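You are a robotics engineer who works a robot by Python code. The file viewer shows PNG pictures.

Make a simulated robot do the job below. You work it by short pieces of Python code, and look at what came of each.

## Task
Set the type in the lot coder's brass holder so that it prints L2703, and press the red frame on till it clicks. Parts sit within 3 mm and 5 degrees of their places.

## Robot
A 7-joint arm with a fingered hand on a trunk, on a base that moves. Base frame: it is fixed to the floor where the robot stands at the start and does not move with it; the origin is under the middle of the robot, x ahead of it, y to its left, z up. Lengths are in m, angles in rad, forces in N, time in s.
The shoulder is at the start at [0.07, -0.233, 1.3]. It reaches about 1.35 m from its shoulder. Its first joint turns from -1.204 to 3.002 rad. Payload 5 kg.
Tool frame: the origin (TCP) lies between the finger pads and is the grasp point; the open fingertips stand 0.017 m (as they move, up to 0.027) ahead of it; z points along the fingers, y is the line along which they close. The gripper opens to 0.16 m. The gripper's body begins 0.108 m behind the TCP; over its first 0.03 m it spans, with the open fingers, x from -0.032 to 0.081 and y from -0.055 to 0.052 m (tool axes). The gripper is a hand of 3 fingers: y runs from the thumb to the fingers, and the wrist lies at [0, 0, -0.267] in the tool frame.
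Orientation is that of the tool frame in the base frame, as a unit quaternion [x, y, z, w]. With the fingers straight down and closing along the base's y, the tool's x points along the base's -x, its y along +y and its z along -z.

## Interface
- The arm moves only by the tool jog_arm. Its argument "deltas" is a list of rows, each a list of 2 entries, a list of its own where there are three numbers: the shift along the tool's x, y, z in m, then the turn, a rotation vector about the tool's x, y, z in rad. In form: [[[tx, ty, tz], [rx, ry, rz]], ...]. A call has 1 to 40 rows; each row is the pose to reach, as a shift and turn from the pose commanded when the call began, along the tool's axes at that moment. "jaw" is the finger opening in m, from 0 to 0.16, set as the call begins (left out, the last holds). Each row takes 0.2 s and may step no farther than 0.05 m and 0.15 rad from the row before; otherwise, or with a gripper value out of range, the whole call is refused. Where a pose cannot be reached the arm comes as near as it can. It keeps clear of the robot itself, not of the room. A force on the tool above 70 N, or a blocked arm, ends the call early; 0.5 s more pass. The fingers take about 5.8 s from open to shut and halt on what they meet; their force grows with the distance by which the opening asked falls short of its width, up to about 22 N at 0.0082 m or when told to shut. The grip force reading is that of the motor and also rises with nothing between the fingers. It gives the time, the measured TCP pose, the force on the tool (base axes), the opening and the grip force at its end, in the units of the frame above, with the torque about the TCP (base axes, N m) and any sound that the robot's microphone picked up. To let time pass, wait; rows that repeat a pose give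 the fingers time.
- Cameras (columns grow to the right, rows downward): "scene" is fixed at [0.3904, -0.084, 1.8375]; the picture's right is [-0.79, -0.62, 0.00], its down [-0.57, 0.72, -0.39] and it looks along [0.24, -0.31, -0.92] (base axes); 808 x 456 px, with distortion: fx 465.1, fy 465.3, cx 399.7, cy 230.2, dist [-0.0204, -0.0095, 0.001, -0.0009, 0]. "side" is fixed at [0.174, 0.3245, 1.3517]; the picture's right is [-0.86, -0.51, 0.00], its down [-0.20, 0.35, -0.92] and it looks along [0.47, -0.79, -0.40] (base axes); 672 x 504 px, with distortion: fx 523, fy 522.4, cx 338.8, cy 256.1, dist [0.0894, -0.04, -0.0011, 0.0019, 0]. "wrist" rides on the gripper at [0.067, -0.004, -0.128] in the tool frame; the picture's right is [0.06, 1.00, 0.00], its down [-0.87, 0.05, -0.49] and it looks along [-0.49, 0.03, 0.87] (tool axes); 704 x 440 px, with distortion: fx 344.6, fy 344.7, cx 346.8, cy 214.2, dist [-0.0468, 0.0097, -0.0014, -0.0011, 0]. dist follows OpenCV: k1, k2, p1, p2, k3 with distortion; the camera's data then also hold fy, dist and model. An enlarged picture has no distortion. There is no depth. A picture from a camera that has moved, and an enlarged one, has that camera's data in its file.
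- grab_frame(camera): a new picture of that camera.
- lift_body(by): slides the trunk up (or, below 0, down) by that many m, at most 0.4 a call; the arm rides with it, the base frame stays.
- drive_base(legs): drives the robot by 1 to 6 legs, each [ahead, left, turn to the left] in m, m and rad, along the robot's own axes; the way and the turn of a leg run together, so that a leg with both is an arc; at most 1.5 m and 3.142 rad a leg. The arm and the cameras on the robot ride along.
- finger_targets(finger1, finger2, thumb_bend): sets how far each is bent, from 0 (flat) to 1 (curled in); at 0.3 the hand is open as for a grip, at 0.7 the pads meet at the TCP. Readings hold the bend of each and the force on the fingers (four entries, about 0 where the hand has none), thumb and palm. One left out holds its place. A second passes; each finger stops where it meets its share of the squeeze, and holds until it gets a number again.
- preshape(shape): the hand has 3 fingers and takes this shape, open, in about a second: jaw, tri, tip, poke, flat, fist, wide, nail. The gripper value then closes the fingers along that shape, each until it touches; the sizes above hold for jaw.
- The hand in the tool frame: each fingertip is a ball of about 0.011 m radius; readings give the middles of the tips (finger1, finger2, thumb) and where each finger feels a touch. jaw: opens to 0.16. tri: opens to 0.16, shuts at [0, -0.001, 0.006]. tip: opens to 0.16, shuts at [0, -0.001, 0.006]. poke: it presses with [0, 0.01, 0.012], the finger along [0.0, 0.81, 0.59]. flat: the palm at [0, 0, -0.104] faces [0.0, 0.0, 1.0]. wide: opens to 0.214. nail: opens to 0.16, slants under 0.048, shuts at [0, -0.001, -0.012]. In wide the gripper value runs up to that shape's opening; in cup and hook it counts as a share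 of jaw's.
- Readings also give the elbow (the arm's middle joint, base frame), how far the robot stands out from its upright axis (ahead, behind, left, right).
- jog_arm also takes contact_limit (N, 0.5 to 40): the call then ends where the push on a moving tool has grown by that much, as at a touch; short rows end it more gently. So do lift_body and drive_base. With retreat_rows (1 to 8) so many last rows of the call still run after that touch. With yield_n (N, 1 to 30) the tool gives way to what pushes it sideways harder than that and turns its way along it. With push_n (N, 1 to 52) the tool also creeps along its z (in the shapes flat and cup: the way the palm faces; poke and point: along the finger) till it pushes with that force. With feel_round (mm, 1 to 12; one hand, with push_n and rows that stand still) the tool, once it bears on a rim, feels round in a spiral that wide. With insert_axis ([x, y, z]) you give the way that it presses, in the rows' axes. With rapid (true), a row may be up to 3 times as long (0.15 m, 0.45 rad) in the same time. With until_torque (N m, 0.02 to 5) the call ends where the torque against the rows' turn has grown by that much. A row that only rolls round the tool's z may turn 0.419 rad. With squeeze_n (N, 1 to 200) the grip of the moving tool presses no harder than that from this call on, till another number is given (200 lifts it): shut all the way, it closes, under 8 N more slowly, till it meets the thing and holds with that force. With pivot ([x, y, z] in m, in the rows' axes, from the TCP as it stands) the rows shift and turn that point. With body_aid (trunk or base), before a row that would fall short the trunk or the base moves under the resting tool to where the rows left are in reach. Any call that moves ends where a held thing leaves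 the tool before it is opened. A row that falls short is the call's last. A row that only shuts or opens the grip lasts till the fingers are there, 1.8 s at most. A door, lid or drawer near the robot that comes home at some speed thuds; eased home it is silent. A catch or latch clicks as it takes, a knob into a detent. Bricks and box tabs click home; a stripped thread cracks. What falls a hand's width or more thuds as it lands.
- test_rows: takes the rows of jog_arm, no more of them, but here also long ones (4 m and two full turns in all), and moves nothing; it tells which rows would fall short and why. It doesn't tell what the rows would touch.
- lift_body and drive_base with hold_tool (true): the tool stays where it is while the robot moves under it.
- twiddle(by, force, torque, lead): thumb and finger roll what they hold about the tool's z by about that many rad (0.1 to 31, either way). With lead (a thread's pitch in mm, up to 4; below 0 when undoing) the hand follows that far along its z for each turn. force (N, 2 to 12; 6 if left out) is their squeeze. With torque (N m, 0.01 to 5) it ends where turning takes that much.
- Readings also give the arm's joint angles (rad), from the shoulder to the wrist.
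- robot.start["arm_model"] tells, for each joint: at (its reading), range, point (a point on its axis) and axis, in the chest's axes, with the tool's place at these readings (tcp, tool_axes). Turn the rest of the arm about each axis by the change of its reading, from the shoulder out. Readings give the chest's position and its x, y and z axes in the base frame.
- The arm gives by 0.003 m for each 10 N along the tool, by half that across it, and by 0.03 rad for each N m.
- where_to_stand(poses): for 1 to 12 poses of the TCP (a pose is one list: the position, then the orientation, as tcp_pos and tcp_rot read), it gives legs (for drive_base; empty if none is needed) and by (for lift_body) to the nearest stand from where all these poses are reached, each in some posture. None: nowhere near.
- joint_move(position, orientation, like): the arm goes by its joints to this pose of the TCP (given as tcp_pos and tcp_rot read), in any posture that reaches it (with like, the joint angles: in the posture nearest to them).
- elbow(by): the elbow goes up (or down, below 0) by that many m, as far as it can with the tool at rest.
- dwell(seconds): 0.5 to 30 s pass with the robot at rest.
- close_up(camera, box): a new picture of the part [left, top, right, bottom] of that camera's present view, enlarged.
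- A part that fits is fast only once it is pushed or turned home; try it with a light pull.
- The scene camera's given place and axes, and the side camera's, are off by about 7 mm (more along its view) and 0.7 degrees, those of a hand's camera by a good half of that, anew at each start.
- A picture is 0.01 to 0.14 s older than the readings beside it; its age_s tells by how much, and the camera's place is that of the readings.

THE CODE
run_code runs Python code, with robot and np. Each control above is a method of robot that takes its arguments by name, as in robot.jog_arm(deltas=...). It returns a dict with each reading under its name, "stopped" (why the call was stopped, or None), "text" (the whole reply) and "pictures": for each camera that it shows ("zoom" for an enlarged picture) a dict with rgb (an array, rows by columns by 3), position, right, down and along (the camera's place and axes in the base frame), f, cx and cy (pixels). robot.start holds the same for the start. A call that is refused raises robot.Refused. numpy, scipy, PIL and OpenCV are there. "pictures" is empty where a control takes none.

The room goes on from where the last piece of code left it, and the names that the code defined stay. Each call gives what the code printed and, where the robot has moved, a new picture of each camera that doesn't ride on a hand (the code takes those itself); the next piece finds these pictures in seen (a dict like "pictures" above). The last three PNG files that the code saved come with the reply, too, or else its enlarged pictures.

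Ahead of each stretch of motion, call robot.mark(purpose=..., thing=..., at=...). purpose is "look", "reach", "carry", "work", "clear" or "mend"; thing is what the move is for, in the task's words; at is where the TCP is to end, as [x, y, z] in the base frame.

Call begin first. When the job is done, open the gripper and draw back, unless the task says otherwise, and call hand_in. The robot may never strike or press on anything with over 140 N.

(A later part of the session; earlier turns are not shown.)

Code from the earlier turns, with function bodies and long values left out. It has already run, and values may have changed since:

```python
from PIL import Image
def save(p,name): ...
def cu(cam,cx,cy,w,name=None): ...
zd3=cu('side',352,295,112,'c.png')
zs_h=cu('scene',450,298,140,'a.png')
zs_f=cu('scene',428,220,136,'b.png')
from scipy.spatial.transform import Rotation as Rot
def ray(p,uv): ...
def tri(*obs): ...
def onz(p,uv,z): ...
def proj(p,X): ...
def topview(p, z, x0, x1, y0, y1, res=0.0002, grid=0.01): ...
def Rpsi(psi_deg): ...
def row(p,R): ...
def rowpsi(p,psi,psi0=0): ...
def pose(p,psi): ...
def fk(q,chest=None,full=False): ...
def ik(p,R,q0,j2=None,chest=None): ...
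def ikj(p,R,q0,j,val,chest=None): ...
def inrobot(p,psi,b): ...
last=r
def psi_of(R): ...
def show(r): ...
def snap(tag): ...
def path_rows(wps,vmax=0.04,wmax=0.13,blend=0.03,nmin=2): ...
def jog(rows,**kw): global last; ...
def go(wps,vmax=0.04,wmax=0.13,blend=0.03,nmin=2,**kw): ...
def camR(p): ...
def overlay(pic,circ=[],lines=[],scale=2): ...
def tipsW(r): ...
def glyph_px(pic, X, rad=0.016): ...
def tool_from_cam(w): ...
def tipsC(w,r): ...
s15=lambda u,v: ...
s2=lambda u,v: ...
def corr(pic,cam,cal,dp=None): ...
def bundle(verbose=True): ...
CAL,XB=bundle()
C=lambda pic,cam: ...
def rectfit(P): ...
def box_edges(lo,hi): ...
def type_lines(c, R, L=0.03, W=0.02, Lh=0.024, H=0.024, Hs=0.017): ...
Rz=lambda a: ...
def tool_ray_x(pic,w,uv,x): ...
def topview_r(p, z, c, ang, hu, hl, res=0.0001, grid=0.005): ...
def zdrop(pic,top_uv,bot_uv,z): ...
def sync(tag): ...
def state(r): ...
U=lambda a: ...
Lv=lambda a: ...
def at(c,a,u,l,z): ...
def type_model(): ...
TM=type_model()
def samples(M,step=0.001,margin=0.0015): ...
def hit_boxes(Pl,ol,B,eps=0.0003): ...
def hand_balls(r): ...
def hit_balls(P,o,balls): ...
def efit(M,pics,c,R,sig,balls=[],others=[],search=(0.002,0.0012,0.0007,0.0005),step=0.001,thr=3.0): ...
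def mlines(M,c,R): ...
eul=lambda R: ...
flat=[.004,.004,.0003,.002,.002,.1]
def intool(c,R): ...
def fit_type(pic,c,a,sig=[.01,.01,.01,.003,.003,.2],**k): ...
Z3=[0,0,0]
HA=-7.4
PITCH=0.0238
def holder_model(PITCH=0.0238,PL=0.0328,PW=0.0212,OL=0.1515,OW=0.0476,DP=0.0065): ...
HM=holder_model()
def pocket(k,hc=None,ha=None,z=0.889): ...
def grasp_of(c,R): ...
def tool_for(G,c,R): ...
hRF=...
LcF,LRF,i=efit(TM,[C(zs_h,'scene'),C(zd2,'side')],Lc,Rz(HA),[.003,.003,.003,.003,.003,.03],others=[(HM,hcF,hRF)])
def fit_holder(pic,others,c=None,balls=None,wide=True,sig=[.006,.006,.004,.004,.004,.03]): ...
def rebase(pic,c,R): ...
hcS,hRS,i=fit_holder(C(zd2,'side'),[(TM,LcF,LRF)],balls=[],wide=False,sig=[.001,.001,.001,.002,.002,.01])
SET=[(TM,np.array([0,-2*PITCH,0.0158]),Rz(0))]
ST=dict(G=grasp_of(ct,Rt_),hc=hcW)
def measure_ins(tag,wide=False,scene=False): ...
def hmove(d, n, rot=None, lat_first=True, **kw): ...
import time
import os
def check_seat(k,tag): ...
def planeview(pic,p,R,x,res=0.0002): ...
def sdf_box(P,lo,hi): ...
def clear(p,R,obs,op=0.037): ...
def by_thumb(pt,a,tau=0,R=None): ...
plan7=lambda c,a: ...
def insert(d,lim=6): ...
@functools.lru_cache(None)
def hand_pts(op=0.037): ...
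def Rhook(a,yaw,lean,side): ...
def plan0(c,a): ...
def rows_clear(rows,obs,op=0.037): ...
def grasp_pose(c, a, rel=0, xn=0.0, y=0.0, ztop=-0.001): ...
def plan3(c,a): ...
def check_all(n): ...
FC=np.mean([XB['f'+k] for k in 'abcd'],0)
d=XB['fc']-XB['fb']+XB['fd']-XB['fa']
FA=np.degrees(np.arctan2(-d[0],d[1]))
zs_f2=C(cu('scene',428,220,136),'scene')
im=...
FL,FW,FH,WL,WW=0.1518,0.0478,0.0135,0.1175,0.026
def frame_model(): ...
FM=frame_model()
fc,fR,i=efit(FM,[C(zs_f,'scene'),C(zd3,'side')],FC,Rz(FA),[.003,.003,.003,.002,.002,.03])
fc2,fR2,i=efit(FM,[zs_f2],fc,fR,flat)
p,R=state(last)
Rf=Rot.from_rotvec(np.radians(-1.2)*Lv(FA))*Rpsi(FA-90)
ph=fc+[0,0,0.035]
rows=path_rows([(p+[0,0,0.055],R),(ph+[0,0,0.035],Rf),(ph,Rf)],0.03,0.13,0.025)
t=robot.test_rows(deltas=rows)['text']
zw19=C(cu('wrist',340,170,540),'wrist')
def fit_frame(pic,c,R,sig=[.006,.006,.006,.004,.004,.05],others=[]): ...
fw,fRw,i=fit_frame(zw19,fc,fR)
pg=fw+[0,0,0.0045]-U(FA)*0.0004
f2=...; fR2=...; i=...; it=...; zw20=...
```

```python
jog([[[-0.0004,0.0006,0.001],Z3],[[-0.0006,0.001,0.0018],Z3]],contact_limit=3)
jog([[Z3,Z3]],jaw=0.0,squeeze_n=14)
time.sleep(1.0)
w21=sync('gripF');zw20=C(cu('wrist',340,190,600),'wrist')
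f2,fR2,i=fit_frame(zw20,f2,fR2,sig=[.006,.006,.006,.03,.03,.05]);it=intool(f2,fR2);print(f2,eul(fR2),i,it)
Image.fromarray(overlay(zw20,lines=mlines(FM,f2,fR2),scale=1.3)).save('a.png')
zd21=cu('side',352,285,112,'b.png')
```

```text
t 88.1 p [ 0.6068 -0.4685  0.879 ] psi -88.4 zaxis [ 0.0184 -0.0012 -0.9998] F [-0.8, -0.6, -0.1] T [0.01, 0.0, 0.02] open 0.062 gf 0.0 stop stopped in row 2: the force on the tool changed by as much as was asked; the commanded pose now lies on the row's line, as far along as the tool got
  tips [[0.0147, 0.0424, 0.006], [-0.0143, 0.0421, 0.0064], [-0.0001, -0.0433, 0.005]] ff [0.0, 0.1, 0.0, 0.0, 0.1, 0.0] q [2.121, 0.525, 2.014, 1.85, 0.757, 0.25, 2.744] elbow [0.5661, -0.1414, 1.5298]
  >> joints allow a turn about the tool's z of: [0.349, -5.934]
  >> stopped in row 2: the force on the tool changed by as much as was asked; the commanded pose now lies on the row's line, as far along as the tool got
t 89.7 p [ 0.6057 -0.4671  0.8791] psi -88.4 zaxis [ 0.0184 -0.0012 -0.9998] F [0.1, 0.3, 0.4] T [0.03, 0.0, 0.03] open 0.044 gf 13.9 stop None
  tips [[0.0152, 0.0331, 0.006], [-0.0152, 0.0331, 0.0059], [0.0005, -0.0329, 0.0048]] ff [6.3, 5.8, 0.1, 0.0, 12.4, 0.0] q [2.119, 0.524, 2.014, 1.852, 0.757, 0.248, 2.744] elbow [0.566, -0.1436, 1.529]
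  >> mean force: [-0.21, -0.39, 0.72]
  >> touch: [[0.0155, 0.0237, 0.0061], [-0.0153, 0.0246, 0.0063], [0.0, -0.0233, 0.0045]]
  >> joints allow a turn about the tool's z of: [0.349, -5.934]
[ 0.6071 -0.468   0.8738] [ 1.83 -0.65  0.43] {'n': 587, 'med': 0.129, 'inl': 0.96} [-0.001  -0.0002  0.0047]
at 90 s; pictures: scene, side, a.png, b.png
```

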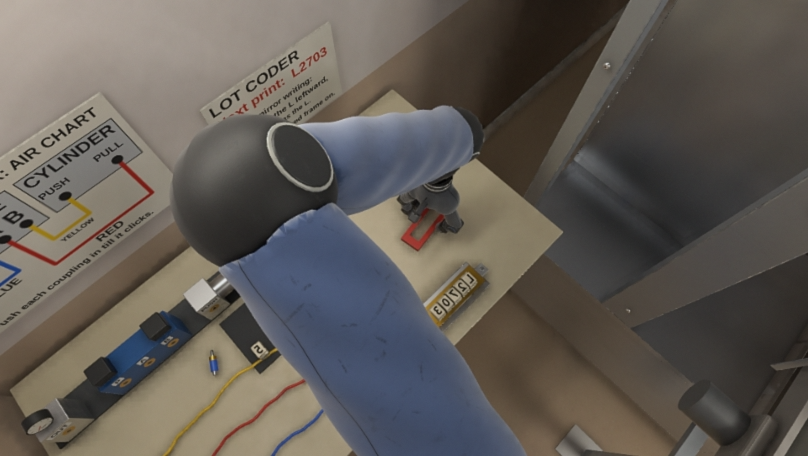

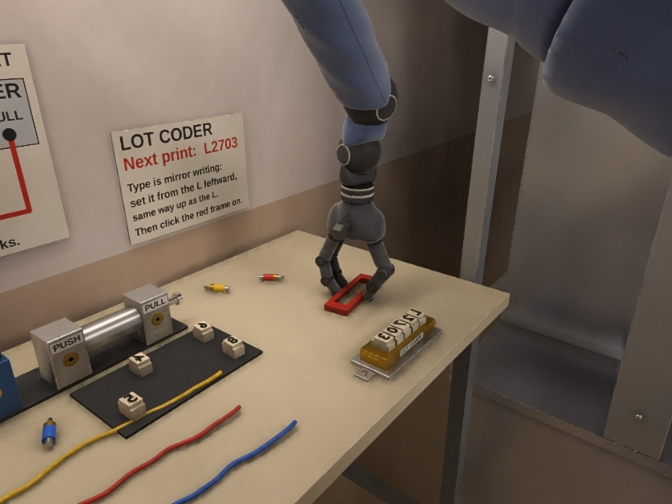

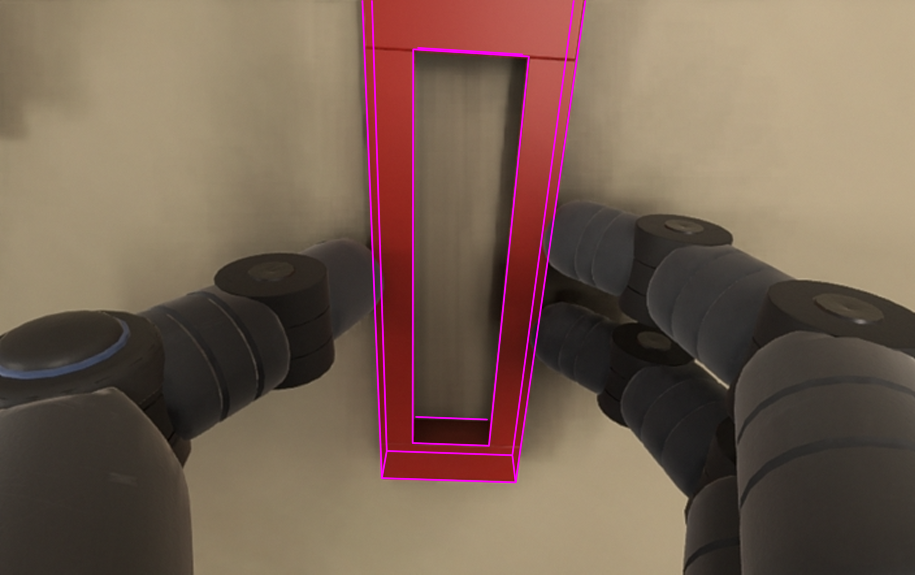

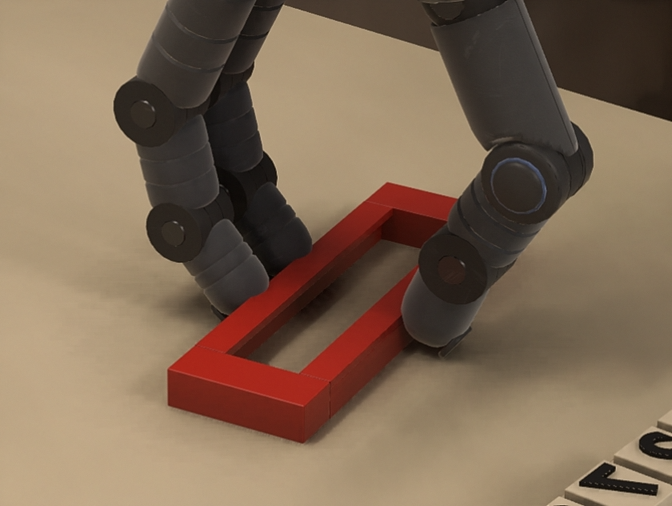

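```python
G=grasp_of(f2,Rz(eul(fR2)[0]));ST['G']=G;ST['hc']=np.array([0.457,-0.350,0.889])
pt,Rt=tool_for(G,[0.4572,-0.350,0.889+0.028+FH],Rz(HA));print(pt,psi_of(Rt))
p,R=state(last)
rows=path_rows([(p+[0,0,0.07],R),(pt+[0,0,0.02],Rt),(pt,Rt)],0.025,0.13,0.022);t=robot.test_rows(deltas=rows)['text'];print(len(rows),t)
assert t.startswith('every')
robot.mark(purpose='carry',thing='red frame',at=list(map(float,pt-[0,0,0.028])))
jog(rows)
time.sleep(2.5)
ROW=dict(E=np.concatenate([HM['E'][:4]]+[TM['E']+c for M,c,R in SET]),B=np.concatenate([HM['B']]+[TM['B']+c for M,c,R in SET]))
hcC,hRC,i=fit_holder(C(zs_h,'scene'),[(TM,LcF,LRF)],balls=[],wide=False,sig=[.001,.001,.001,.002,.002,.01])
def measure_frame(tag):
    sync(tag);HB=hand_balls(last);p,R=state(last);G=ST['G']
    zb=C(cu('wrist',340,190,600),'wrist');zd=C(cu('side',397,338,112),'side');zs=C(cu('scene',450,298,140),'scene')
    cf,Rf_,i1=efit(FM,[zb],p+R.apply(G[0]),R*G[1],[.005,.005,.005,.05,.05,.05],HB)
    best=None
    for du in (-0.002,0,0.002):
        for dl in (-0.002,0,0.002):
            hc,hR,i2=efit(ROW,[zb],ST['hc']+[du,dl,0],hRF,[.006,.006,.004,.004,.004,.03],HB,[(FM,cf,Rf_)],search=(0.0015,0.001,0.0006,0.0005));sc=i2['n']*i2['inl']
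            if best is None or sc>best[0]: best=(sc,hc,hR,i2)
    _,hc,hR,i2=best
    c1,R1=hR.inv().apply(cf-hc),hR.inv()*Rf_
    HBh=[(hR.inv().apply(c-hc),r) for c,r in HB]+[(hR.inv().apply(p+R.apply(x)-hc),r) for x,r in [([0,0,-0.14],0.062),([0,0,-0.2],0.04),([0.067,0,-0.135],0.028)]]
    ps,pc,pw=rebase(zd,hcS,hRS),rebase(zs,hcC,hRC),rebase(zb,hc,hR)
    cs,Rs,i3=efit(FM,[ps],c1,R1,[.005,.005,.005,.05,.05,.05],HBh,others=SET)
    cj,Rj,i4=efit(FM,[ps,pw],c1,R1,[.005,.005,.005,.05,.05,.05],HBh,others=SET)
    ft=lambda c,R:c+R.apply([0,0,-FH])
    print('row',hc,eul(hR),i2,'in tool',intool(cf,Rf_),'\n wrist',ft(c1,R1),eul(R1),i1,'\n side',ft(cs,Rs),eul(Rs),i3,'\n joint',ft(cj,Rj),eul(Rj),i4)
    ST['G']=grasp_of(cf,Rf_)
    Image.fromarray(overlay(ps,lines=mlines(FM,cj,Rj),scale=1.2)).save('a.png')
    Image.fromarray(overlay(pw,lines=mlines(FM,cj,Rj)+[np.array([[-.012,-.01,0],[.012,-.01,0],[.012,.01,0],[-.012,.01,0]])+c for M,c,R in SET],scale=1.5)).save('b.png')
    Image.fromarray(overlay(pc,lines=mlines(FM,cj,Rj),scale=1.2)).save('c.png')
    return ft(cj,Rj),Rj
b,Rj=measure_frame('overH')
```

```text
[ 0.4574 -0.349   0.9352] -97.55568043510362
13 every row is in reach
fingertips at the last pose, as now bent (base frame): [[0.491, -0.34, 0.928], [0.487, -0.37, 0.928], [0.424, -0.346, 0.928]]
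t 92.8 p [ 0.4581 -0.3506  0.9351] psi -97.4 zaxis [ 0.0199  0.0015 -0.9998] F [-1.3, -0.1, -1.3] T [0.0, -0.02, -0.04] open 0.0442 gf 14.4 stop None
  tips [[0.0146, 0.0331, 0.0074], [-0.0152, 0.0331, 0.0059], [0.0005, -0.0329, 0.0048]] ff [6.3, 5.8, 0.0, 0.0, 12.1, 0.1] q [2.218, 0.347, 1.915, 2.307, 0.766, 0.087, 2.69] elbow [0.541, -0.0585, 1.6003]
  >> touch: [[0.0153, 0.0243, 0.0063], [-0.0151, 0.0247, 0.0056], [0.0, -0.0235, 0.0049]]
  >> joints allow a turn about the tool's z of: [0.349, -5.76]
row [ 0.4557 -0.3496  0.8883] [-7.15  0.15  0.17] {'n': 485, 'med': 0.203, 'inl': 0.8} in tool [-0.0014 -0.0001  0.0055] 
 wrist [ 0.0024 -0.0006  0.0252] [-0.02 -0.61 -0.37] {'n': 611, 'med': 0.093, 'inl': 0.92} 
 side [ 0.0044 -0.005   0.0227] [-0.06 -0.51 -0.86] {'n': 521, 'med': 0.069, 'inl': 0.97} 
 joint [ 0.0044 -0.005   0.0227] [-0.06 -0.51 -0.86] {'n': 521, 'med': 0.069, 'inl': 0.97}
at 93 s; pictures: scene, side, a.png, b.png, c.png
```

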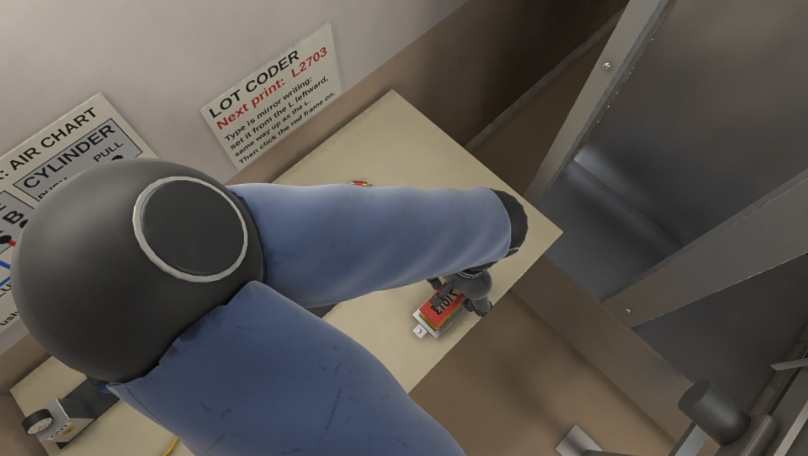

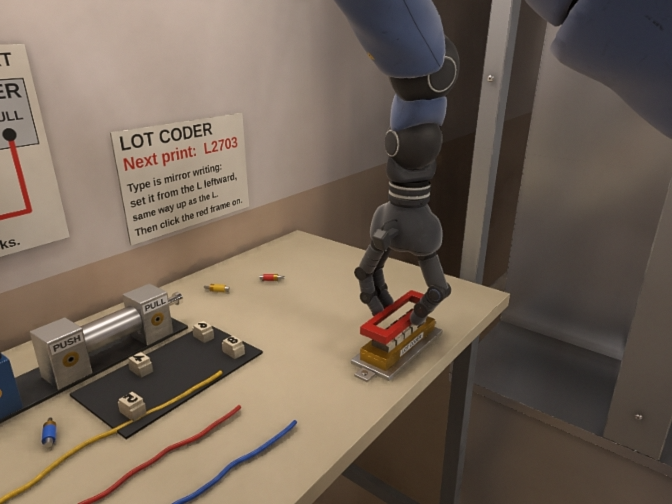

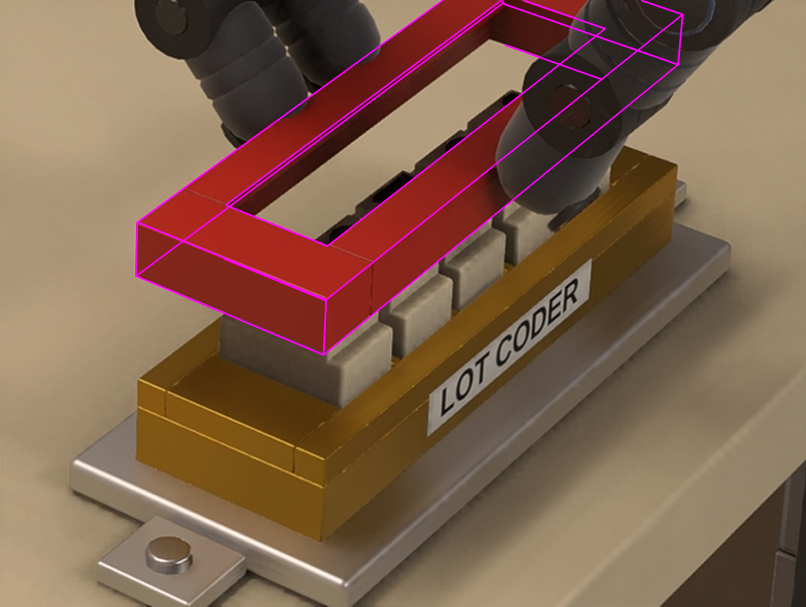

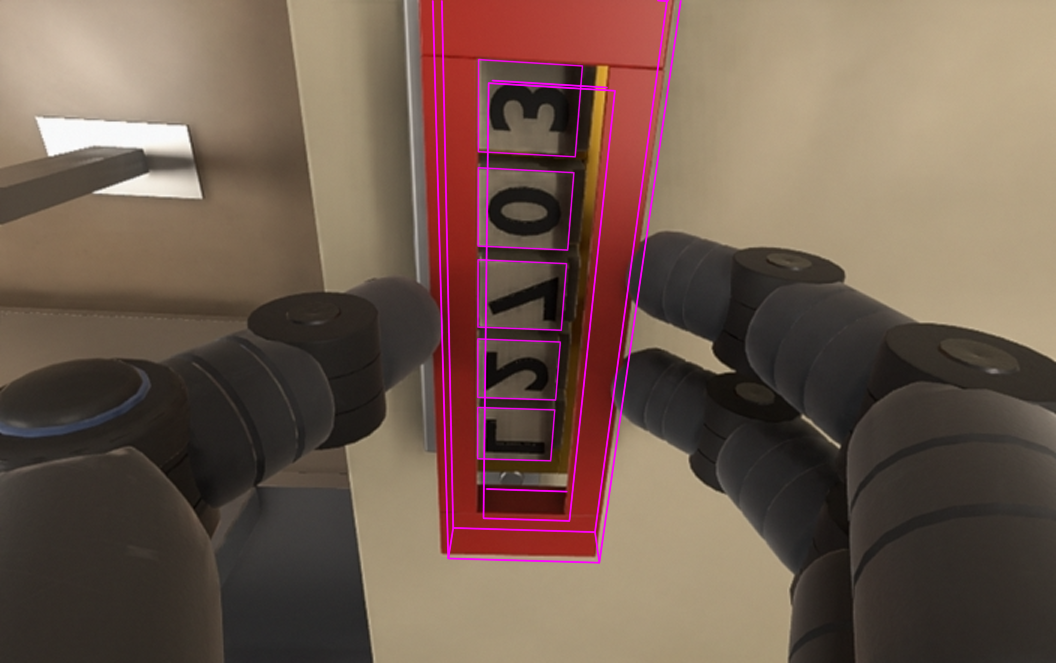

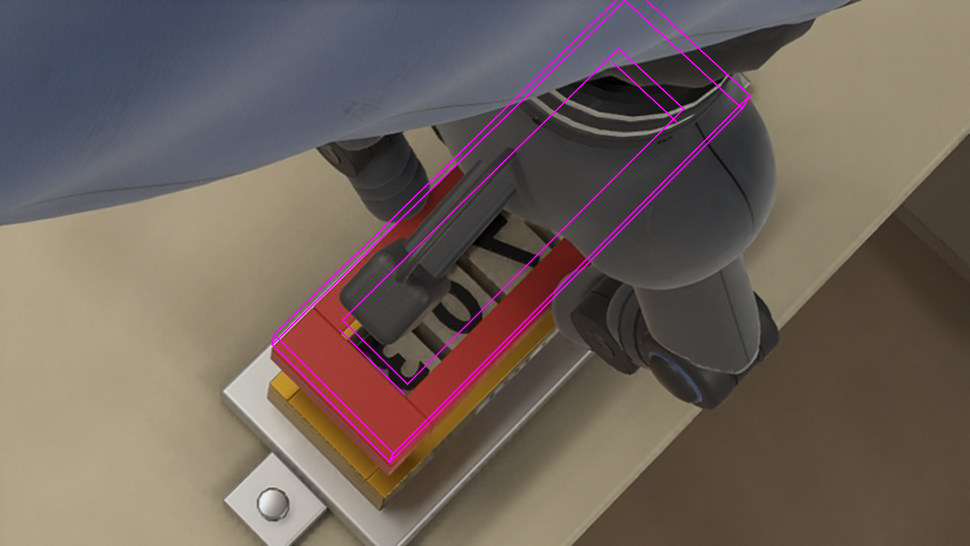

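```python
def measure_frame(tag):
    sync(tag);HB=hand_balls(last);p,R=state(last);G=ST['G']
    zb=C(cu('wrist',340,190,600),'wrist');zd=C(cu('side',397,330,112),'side');zs=C(cu('scene',450,298,140),'scene')
    cf,Rf_,i1=efit(FM,[zb],p+R.apply(G[0]),R*G[1],[.005,.005,.005,.05,.05,.05],HB)
    best=None
    for du in (-0.002,0,0.002):
        for dl in (-0.002,0,0.002):
            hc,hR,i2=efit(ROW,[zb],ST['hc']+[du,dl,0],hRF,[.006,.006,.004,.004,.004,.03],HB,[(FM,cf,Rf_)],search=(0.0015,0.001,0.0006,0.0005));sc=i2['n']*i2['inl']
            if best is None or sc>best[0]: best=(sc,hc,hR,i2)
    _,hc,hR,i2=best
    c1,R1=hR.inv().apply(cf-hc),hR.inv()*Rf_
    HBh=[(hR.inv().apply(c-hc),r) for c,r in HB];HBx=HBh+[(hR.inv().apply(p+R.apply(x)-hc),r) for x,r in [([0,0,-0.14],0.055),([0,0,-0.2],0.04),([0.067,0,-0.135],0.018)]]
    ps,pc,pw=rebase(zd,hcS,hRS),rebase(zs,hcC,hRC),rebase(zb,hc,hR)
    cj,Rj,i4=efit(FM,[ps,pw],c1,R1,[.005,.005,.005,.05,.05,.05],HBh,others=SET)
    cs,Rs,i3=efit(FM,[ps,pc],cj,Rj,[.005,.005,.005,.05,.05,.05],HBx,others=SET)
    ft=lambda c,R:c+R.apply([0,0,-FH])
    print('row',hc,eul(hR),i2,'in tool',intool(cf,Rf_),'\n wrist',ft(c1,R1),eul(R1),i1,'\n side+scene',ft(cs,Rs),eul(Rs),i3,'\n side+wrist',ft(cj,Rj),eul(Rj),i4)
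    ST['G']=grasp_of(cf,Rf_)
    Image.fromarray(overlay(ps,lines=mlines(FM,cs,Rs),scale=1.2)).save('a.png')
    Image.fromarray(overlay(pw,lines=mlines(FM,cj,Rj),scale=1.5)).save('b.png')
    Image.fromarray(overlay(pc,lines=mlines(FM,cs,Rs),scale=1.2)).save('c.png')
    return (ft(cj,Rj)+ft(cs,Rs))/2,Rs
b,Rj=measure_frame('overH')
```

```text
row [ 0.4557 -0.3496  0.8883] [-7.15  0.16  0.17] {'n': 483, 'med': 0.209, 'inl': 0.79} in tool [-0.0014 -0.0001  0.0055] 
 wrist [ 0.0024 -0.0006  0.0253] [-0.02 -0.66 -0.37] {'n': 611, 'med': 0.093, 'inl': 0.91} 
 side+scene [ 0.002  -0.0011  0.0253] [ 0.25 -0.01 -0.48] {'n': 903, 'med': 0.086, 'inl': 0.95} 
 side+wrist [ 0.0023 -0.0008  0.025 ] [ 0.08 -0.29 -0.48] {'n': 1200, 'med': 0.092, 'inl': 0.9}
at 93 s; pictures: a.png, b.png, c.png
```

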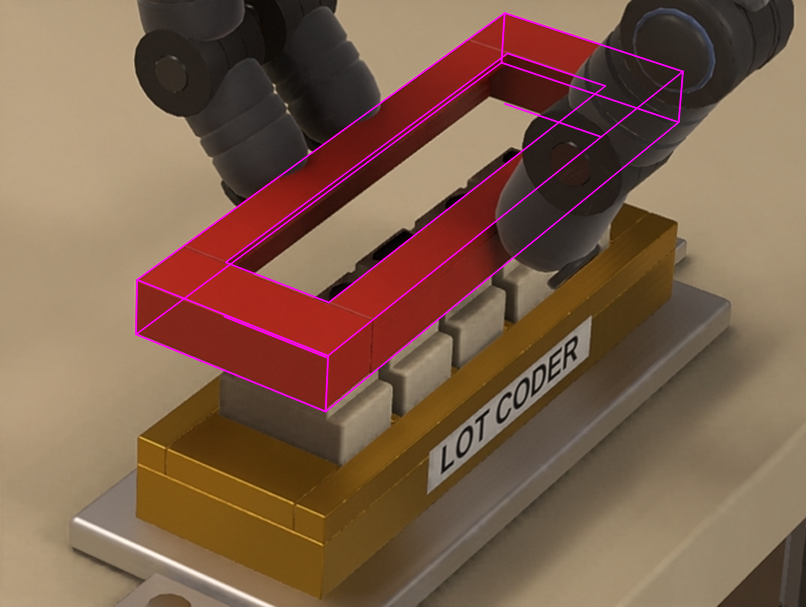

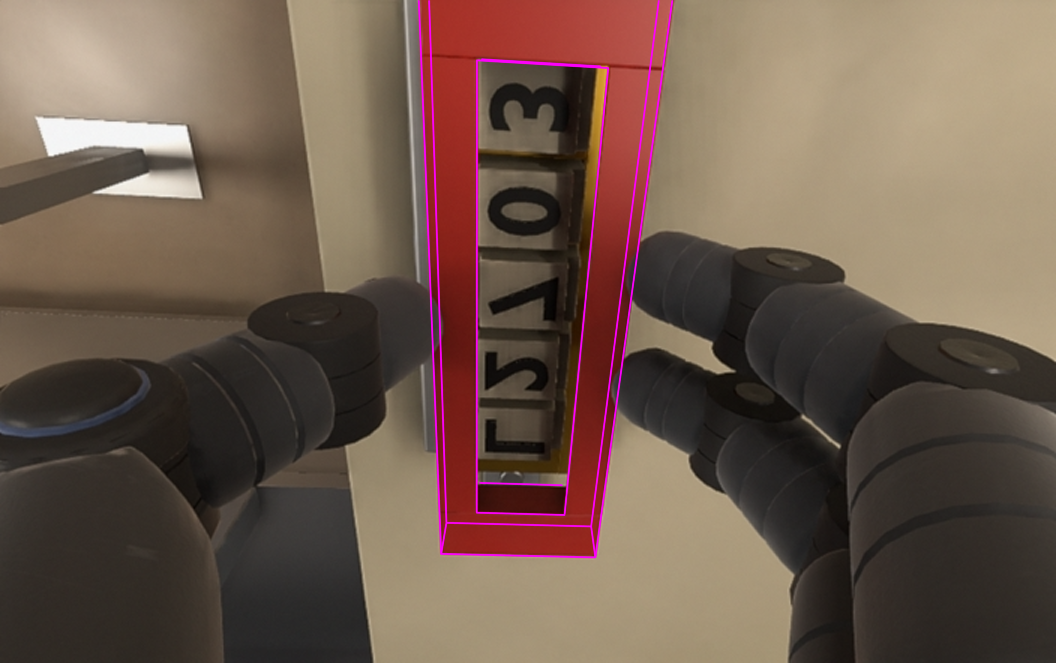

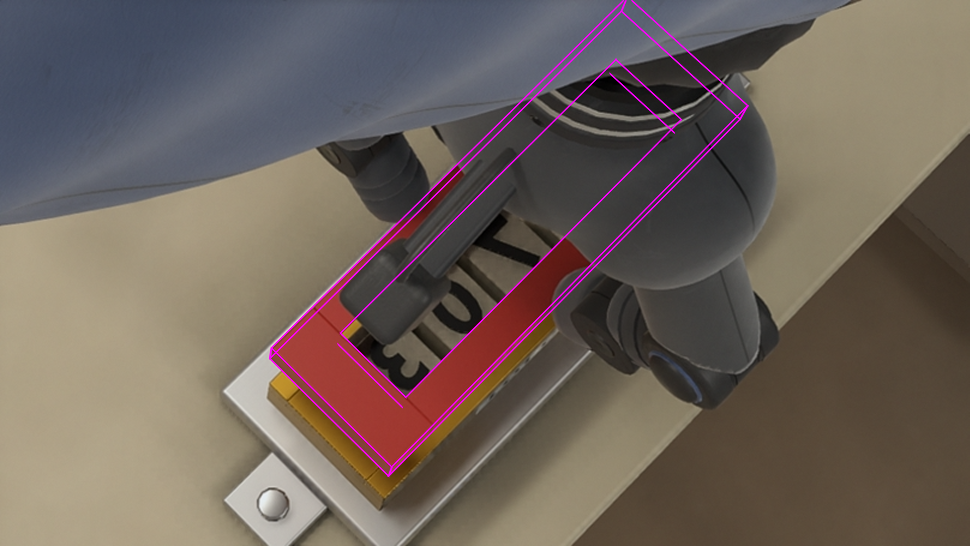

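```python
hmove(np.array([0.0,-0.0001,0.0185])-b,4,rot=Rot.from_euler('ZYX',[-0.15,0.2,0.45],degrees=True))
time.sleep(2.0)
b,Rj=measure_frame('F_low');os.remove('c.png')
```

```text
t 93.9 p [ 0.455  -0.3504  0.9264] psi -97.4 zaxis [ 0.0199  0.0015 -0.9998] F [-0.3, 0.4, -0.8] T [0.01, 0.0, 0.0] open 0.0435 gf 14.0 stop None
  tips [[0.0151, 0.0312, 0.0057], [-0.0152, 0.0331, 0.0059], [-0.0002, -0.0329, 0.0052]] ff [6.5, 5.5, 0.0, 0.1, 12.0, 0.0] q [2.208, 0.358, 1.922, 2.307, 0.766, 0.073, 2.686] elbow [0.5424, -0.0622, 1.5969]
  >> touch: [[0.0144, 0.0236, 0.0062], [-0.0151, 0.0253, 0.0066], [-0.0002, -0.0238, 0.005]]
  >> joints allow a turn about the tool's z of: [0.349, -5.76]
row [ 0.4555 -0.3502  0.8897] [-7.24  0.15  0.08] {'n': 439, 'med': 0.125, 'inl': 0.84} in tool [-0.0014 -0.0004  0.0058] 
 wrist [-0.0003 -0.001   0.0185] [ 0.17 -1.8  -0.28] {'n': 606, 'med': 0.097, 'inl': 0.95} 
 side+scene [-0.0008 -0.0013  0.019 ] [ 0.33 -0.63 -0.45] {'n': 917, 'med': 0.087, 'inl': 0.92} 
 side+wrist [-0.0005 -0.0011  0.0187] [ 0.25 -0.95 -0.3 ] {'n': 1197, 'med': 0.133, 'inl': 0.94}
at 94 s; pictures: scene, side, a.png, b.png
```

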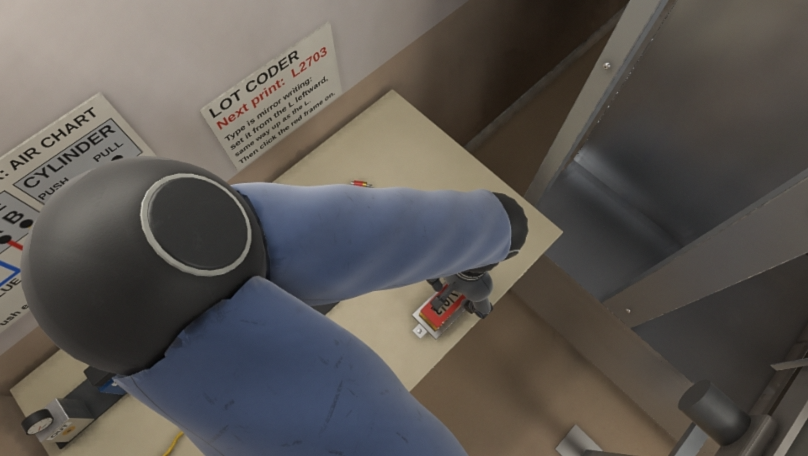

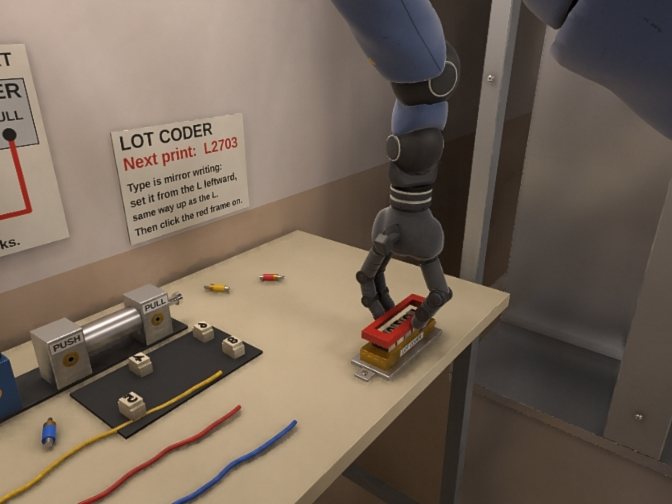

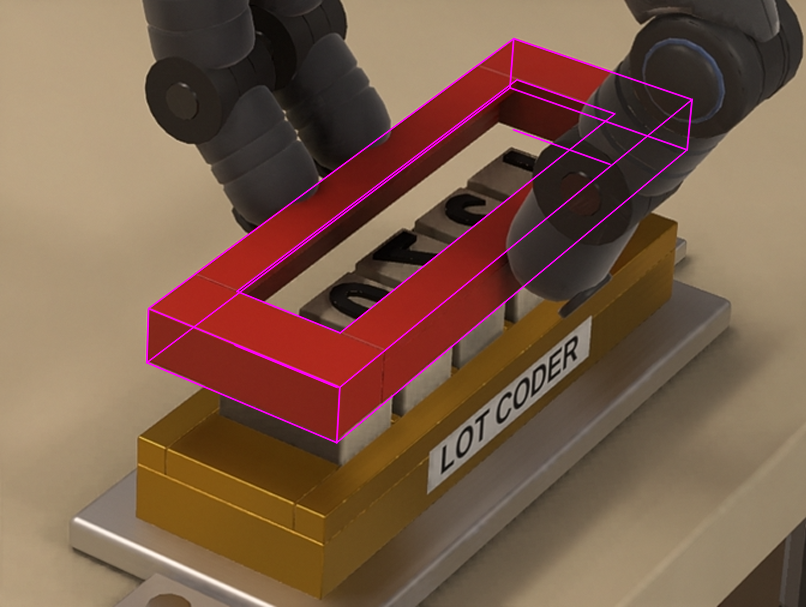

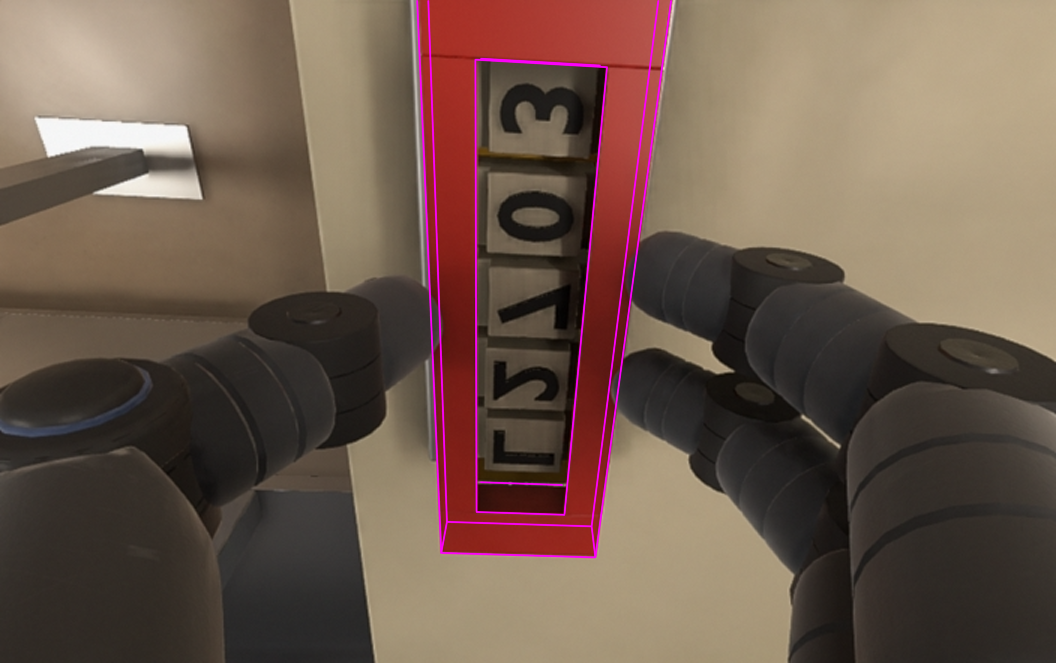

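```python
def hrows(pts,rot=None):
    p,R=state(last);hR=Rz(HA);rv=np.zeros(3) if rot is None else R.inv().apply(hR.apply(rot.as_rotvec()))
    return [[list(map(float,R.inv().apply(hR.apply(d)))),list(map(float,rv))] for d in pts]
jog(hrows([[0.0003,0.0009,-0.0004],[0.0004,0.0012,-0.0015],[0.0004,0.0012,-0.0035],[0.0004,0.0012,-0.0055],[0.0004,0.0012,-0.0065]],Rot.from_euler('ZYX',[-0.2,0.3,0.1],degrees=True)),contact_limit=4)
time.sleep(2.0)
b,Rj=measure_frame('F_low2');os.remove('c.png')
```

```text
t 95.4 p [ 0.4534 -0.3473  0.9181] psi -97.9 zaxis [ 0.0104  0.0064 -0.9999] F [-0.2, -1.6, -1.1] T [-0.02, -0.02, 0.02] open 0.0435 gf 14.4 stop None
  tips [[0.0151, 0.0312, 0.0057], [-0.0152, 0.0331, 0.0059], [-0.0002, -0.0329, 0.0052]] ff [6.5, 6.0, 0.0, 0.0, 11.8, 0.1] q [2.199, 0.365, 1.936, 2.304, 0.764, 0.072, 2.698] elbow [0.5438, -0.0618, 1.5913]
  >> touch: [[0.015, 0.0244, 0.006], [-0.015, 0.0254, 0.0056], [-0.0008, -0.024, 0.0056]]
  >> joints allow a turn about the tool's z of: [0.349, -5.76]
row [ 0.4598 -0.3506  0.8897] [-7.65  0.11  0.13] {'n': 433, 'med': 0.222, 'inl': 0.67} in tool [-0.0013 -0.0002  0.0056] 
 wrist [-0.0045  0.0009  0.011 ] [ 0.14 -0.5  -0.64] {'n': 604, 'med': 0.094, 'inl': 0.89} 
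 side+scene [-0.0018  0.0011  0.0119] [-0.1  -0.42 -0.72] {'n': 841, 'med': 0.107, 'inl': 0.82} 
 side+wrist [-0.0042  0.001   0.0117] [ 0.16 -1.73 -0.54] {'n': 846, 'med': 0.183, 'inl': 0.84}
at 95 s; pictures: scene, side, a.png, b.png
```

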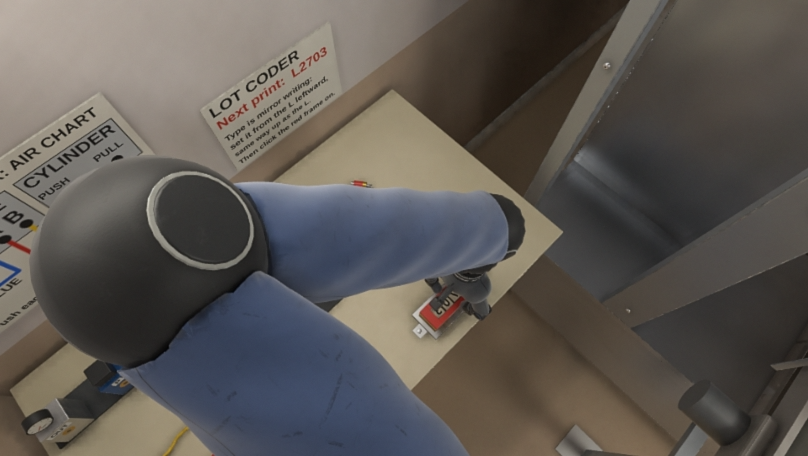

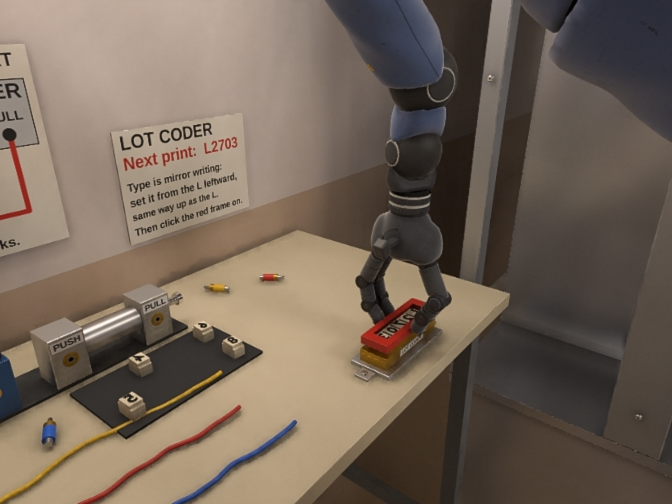

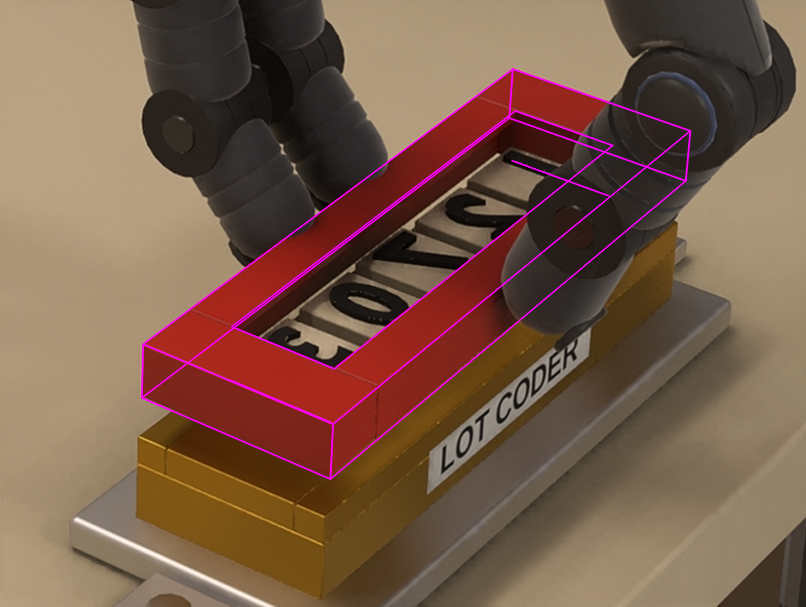

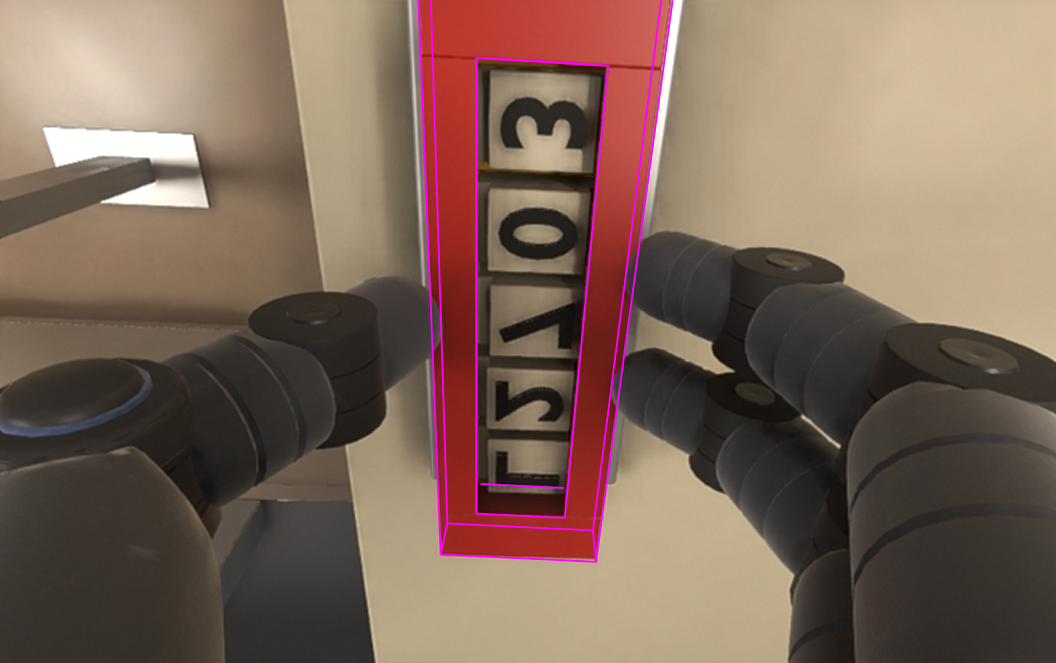

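```python
def frame_vs_zero():
    sync('fz');HB=hand_balls(last);p,R=state(last);G=ST['G']
    zb=C(cu('wrist',340,190,600),'wrist');zc=C(cu('wrist',350,130,300),'wrist')
    cf,Rf_,i1=efit(FM,[zb],p+R.apply(G[0]),R*G[1],[.005,.005,.005,.05,.05,.05],HB)
    zd=C(cu('side',397,330,112),'side');zs=C(cu('scene',450,298,140),'scene');ps,pc=rebase(zd,hcS,hRS),rebase(zs,hcC,hRC)
    hc,hR=np.array([0.4565,-0.350,0.889]),hRF
    HBx=[(hR.inv().apply(c-hc),r) for c,r in HB]+[(hR.inv().apply(p+R.apply(x)-hc),r) for x,r in [([0,0,-0.14],0.055),([0,0,-0.2],0.04),([0.067,0,-0.135],0.018)]]
    best=None
    for d in [(0,0,0),(.002,0,0),(-.002,0,0),(0,.002,0),(0,-.002,0),(0,0,.002),(0,0,-.002)]:
        cs,Rs,i=efit(FM,[ps,pc],hR.inv().apply(cf-hc)+d,hR.inv()*Rf_,[.01,.01,.01,.05,.05,.05],HBx,others=SET);sc=i['n']*i['inl']
        if best is None or sc>best[0]: best=(sc,cs,Rs,i)
    _,cs,Rs,i=best;b=cs+Rs.apply([0,0,-FH]);print('side+scene',b,eul(Rs),i,'in tool',intool(cf,Rf_))
    ST['G']=grasp_of(cf,Rf_)
    zt=cf[2]-cs[2]+0.0168
    Image.fromarray(topview_r(zc,zt,cf,eul(Rf_)[0],0.025,0.065,res=0.0001)).save('b.png')
    Image.fromarray(overlay(ps,lines=mlines(FM,cs,Rs),scale=1.2)).save('a.png')
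    return b,Rs
b,Rj=frame_vs_zero()
```

```text
side+scene [-0.0014  0.0004  0.0115] [-0.09 -0.3  -0.73] {'n': 911, 'med': 0.073, 'inl': 0.94} in tool [-0.0013 -0.0002  0.0056]
at 95 s; pictures: b.png, a.png
```

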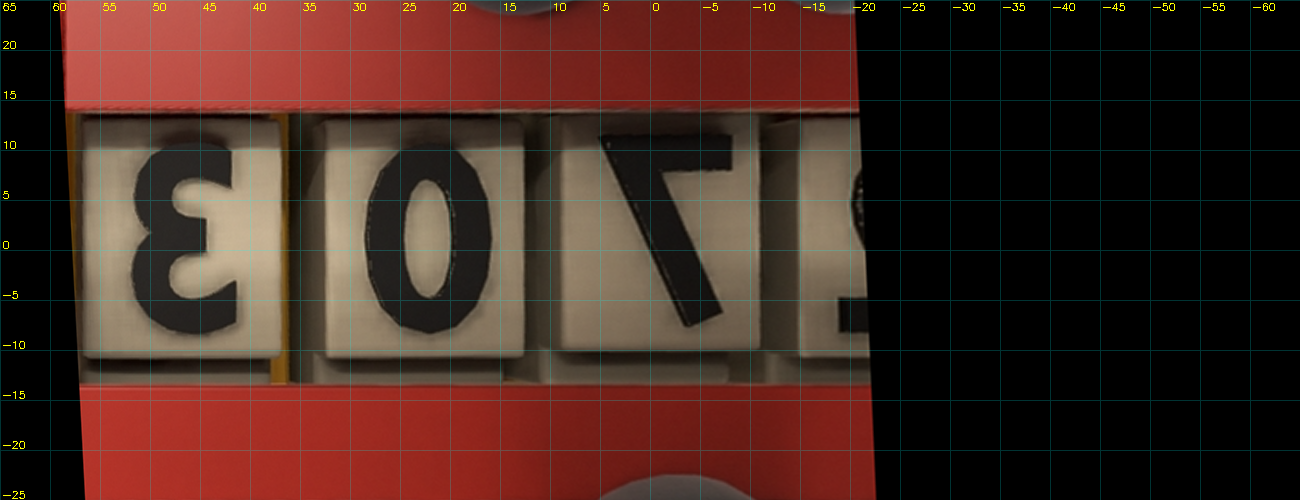

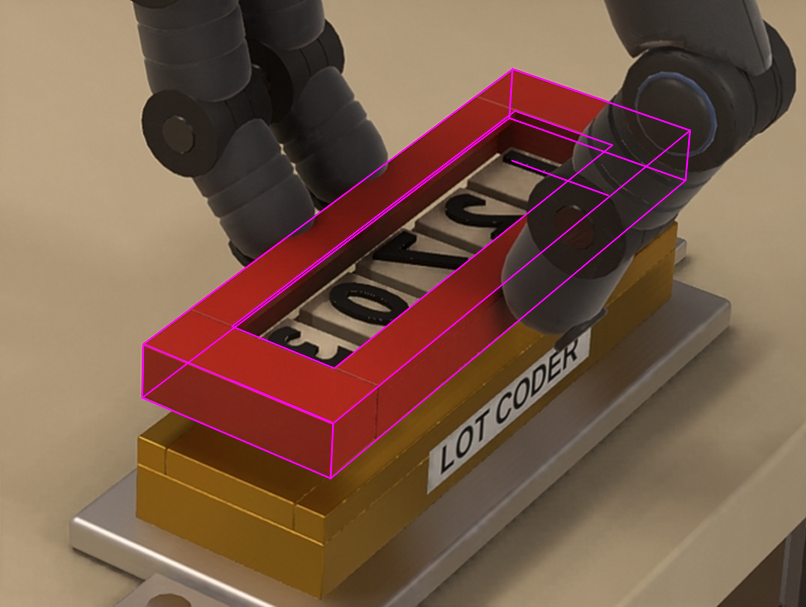

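```python
jog(hrows([[0.0008,-0.0003,-0.0001],[0.0013,-0.0005,-0.0003]],Rot.from_euler('ZYX',[0.05,0.0,0.45],degrees=True)))
time.sleep(2.0)
b,Rj=frame_vs_zero()
if abs(b[0])<0.0007 and abs(b[1])<0.001:
    d=-b*np.array([0.7,0.7,0])
    jog(hrows([d*min(1,k/2)+[0,0,-z] for k,z in enumerate([0.001,0.0025,0.0045,0.0065,0.008],1)]),contact_limit=4)
    time.sleep(2.0)
    b,Rj=frame_vs_zero()
```

```text
t 96.1 p [ 0.4569 -0.3504  0.92  ] psi -97.9 zaxis [ 0.0166  0.0144 -0.9998] F [0.0, 0.1, -1.6] T [0.0, 0.01, 0.03] open 0.0435 gf 14.4 stop None
  tips [[0.0151, 0.0312, 0.0057], [-0.0152, 0.0331, 0.0059], [-0.0002, -0.0329, 0.0052]] ff [6.5, 5.7, 0.0, 0.0, 12.1, 0.0] q [2.203, 0.372, 1.934, 2.3, 0.77, 0.072, 2.693] elbow [0.5424, -0.0687, 1.5918]
  >> touch: [[0.0158, 0.024, 0.0057], [-0.0155, 0.0238, 0.006], [0.0002, -0.024, 0.0059]]
  >> joints allow a turn about the tool's z of: [0.349, -5.76]
side+scene [-0.0004  0.0002  0.0107] [-0.11 -0.65  0.29] {'n': 925, 'med': 0.094, 'inl': 0.88} in tool [-0.0014 -0.0002  0.0058]
t 97.6 p [ 0.4563 -0.3498  0.9114] psi -97.9 zaxis [ 0.0166  0.0144 -0.9998] F [0.6, 0.0, -1.3] T [0.04, -0.03, 0.04] open 0.0435 gf 13.6 stop None
  tips [[0.0151, 0.0312, 0.0057], [-0.0152, 0.0331, 0.0059], [-0.0002, -0.0329, 0.0052]] ff [6.8, 6.1, 0.1, 0.0, 11.9, 0.1] q [2.19, 0.382, 1.946, 2.295, 0.768, 0.058, 2.695] elbow [0.547, -0.0742, 1.5809]
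  >> touch: [[0.0148, 0.024, 0.0057], [-0.0151, 0.0249, 0.0061], [0.0004, -0.0243, 0.0061]]
  >> joints allow a turn about the tool's z of: [0.349, -5.76]
side+scene [-0.0007 -0.0006  0.0032] [-0.19 -0.68  0.09] {'n': 710, 'med': 0.068, 'inl': 0.88} in tool [-0.002  -0.0002  0.0059]
at 98 s; pictures: scene, side, b.png, a.png
```

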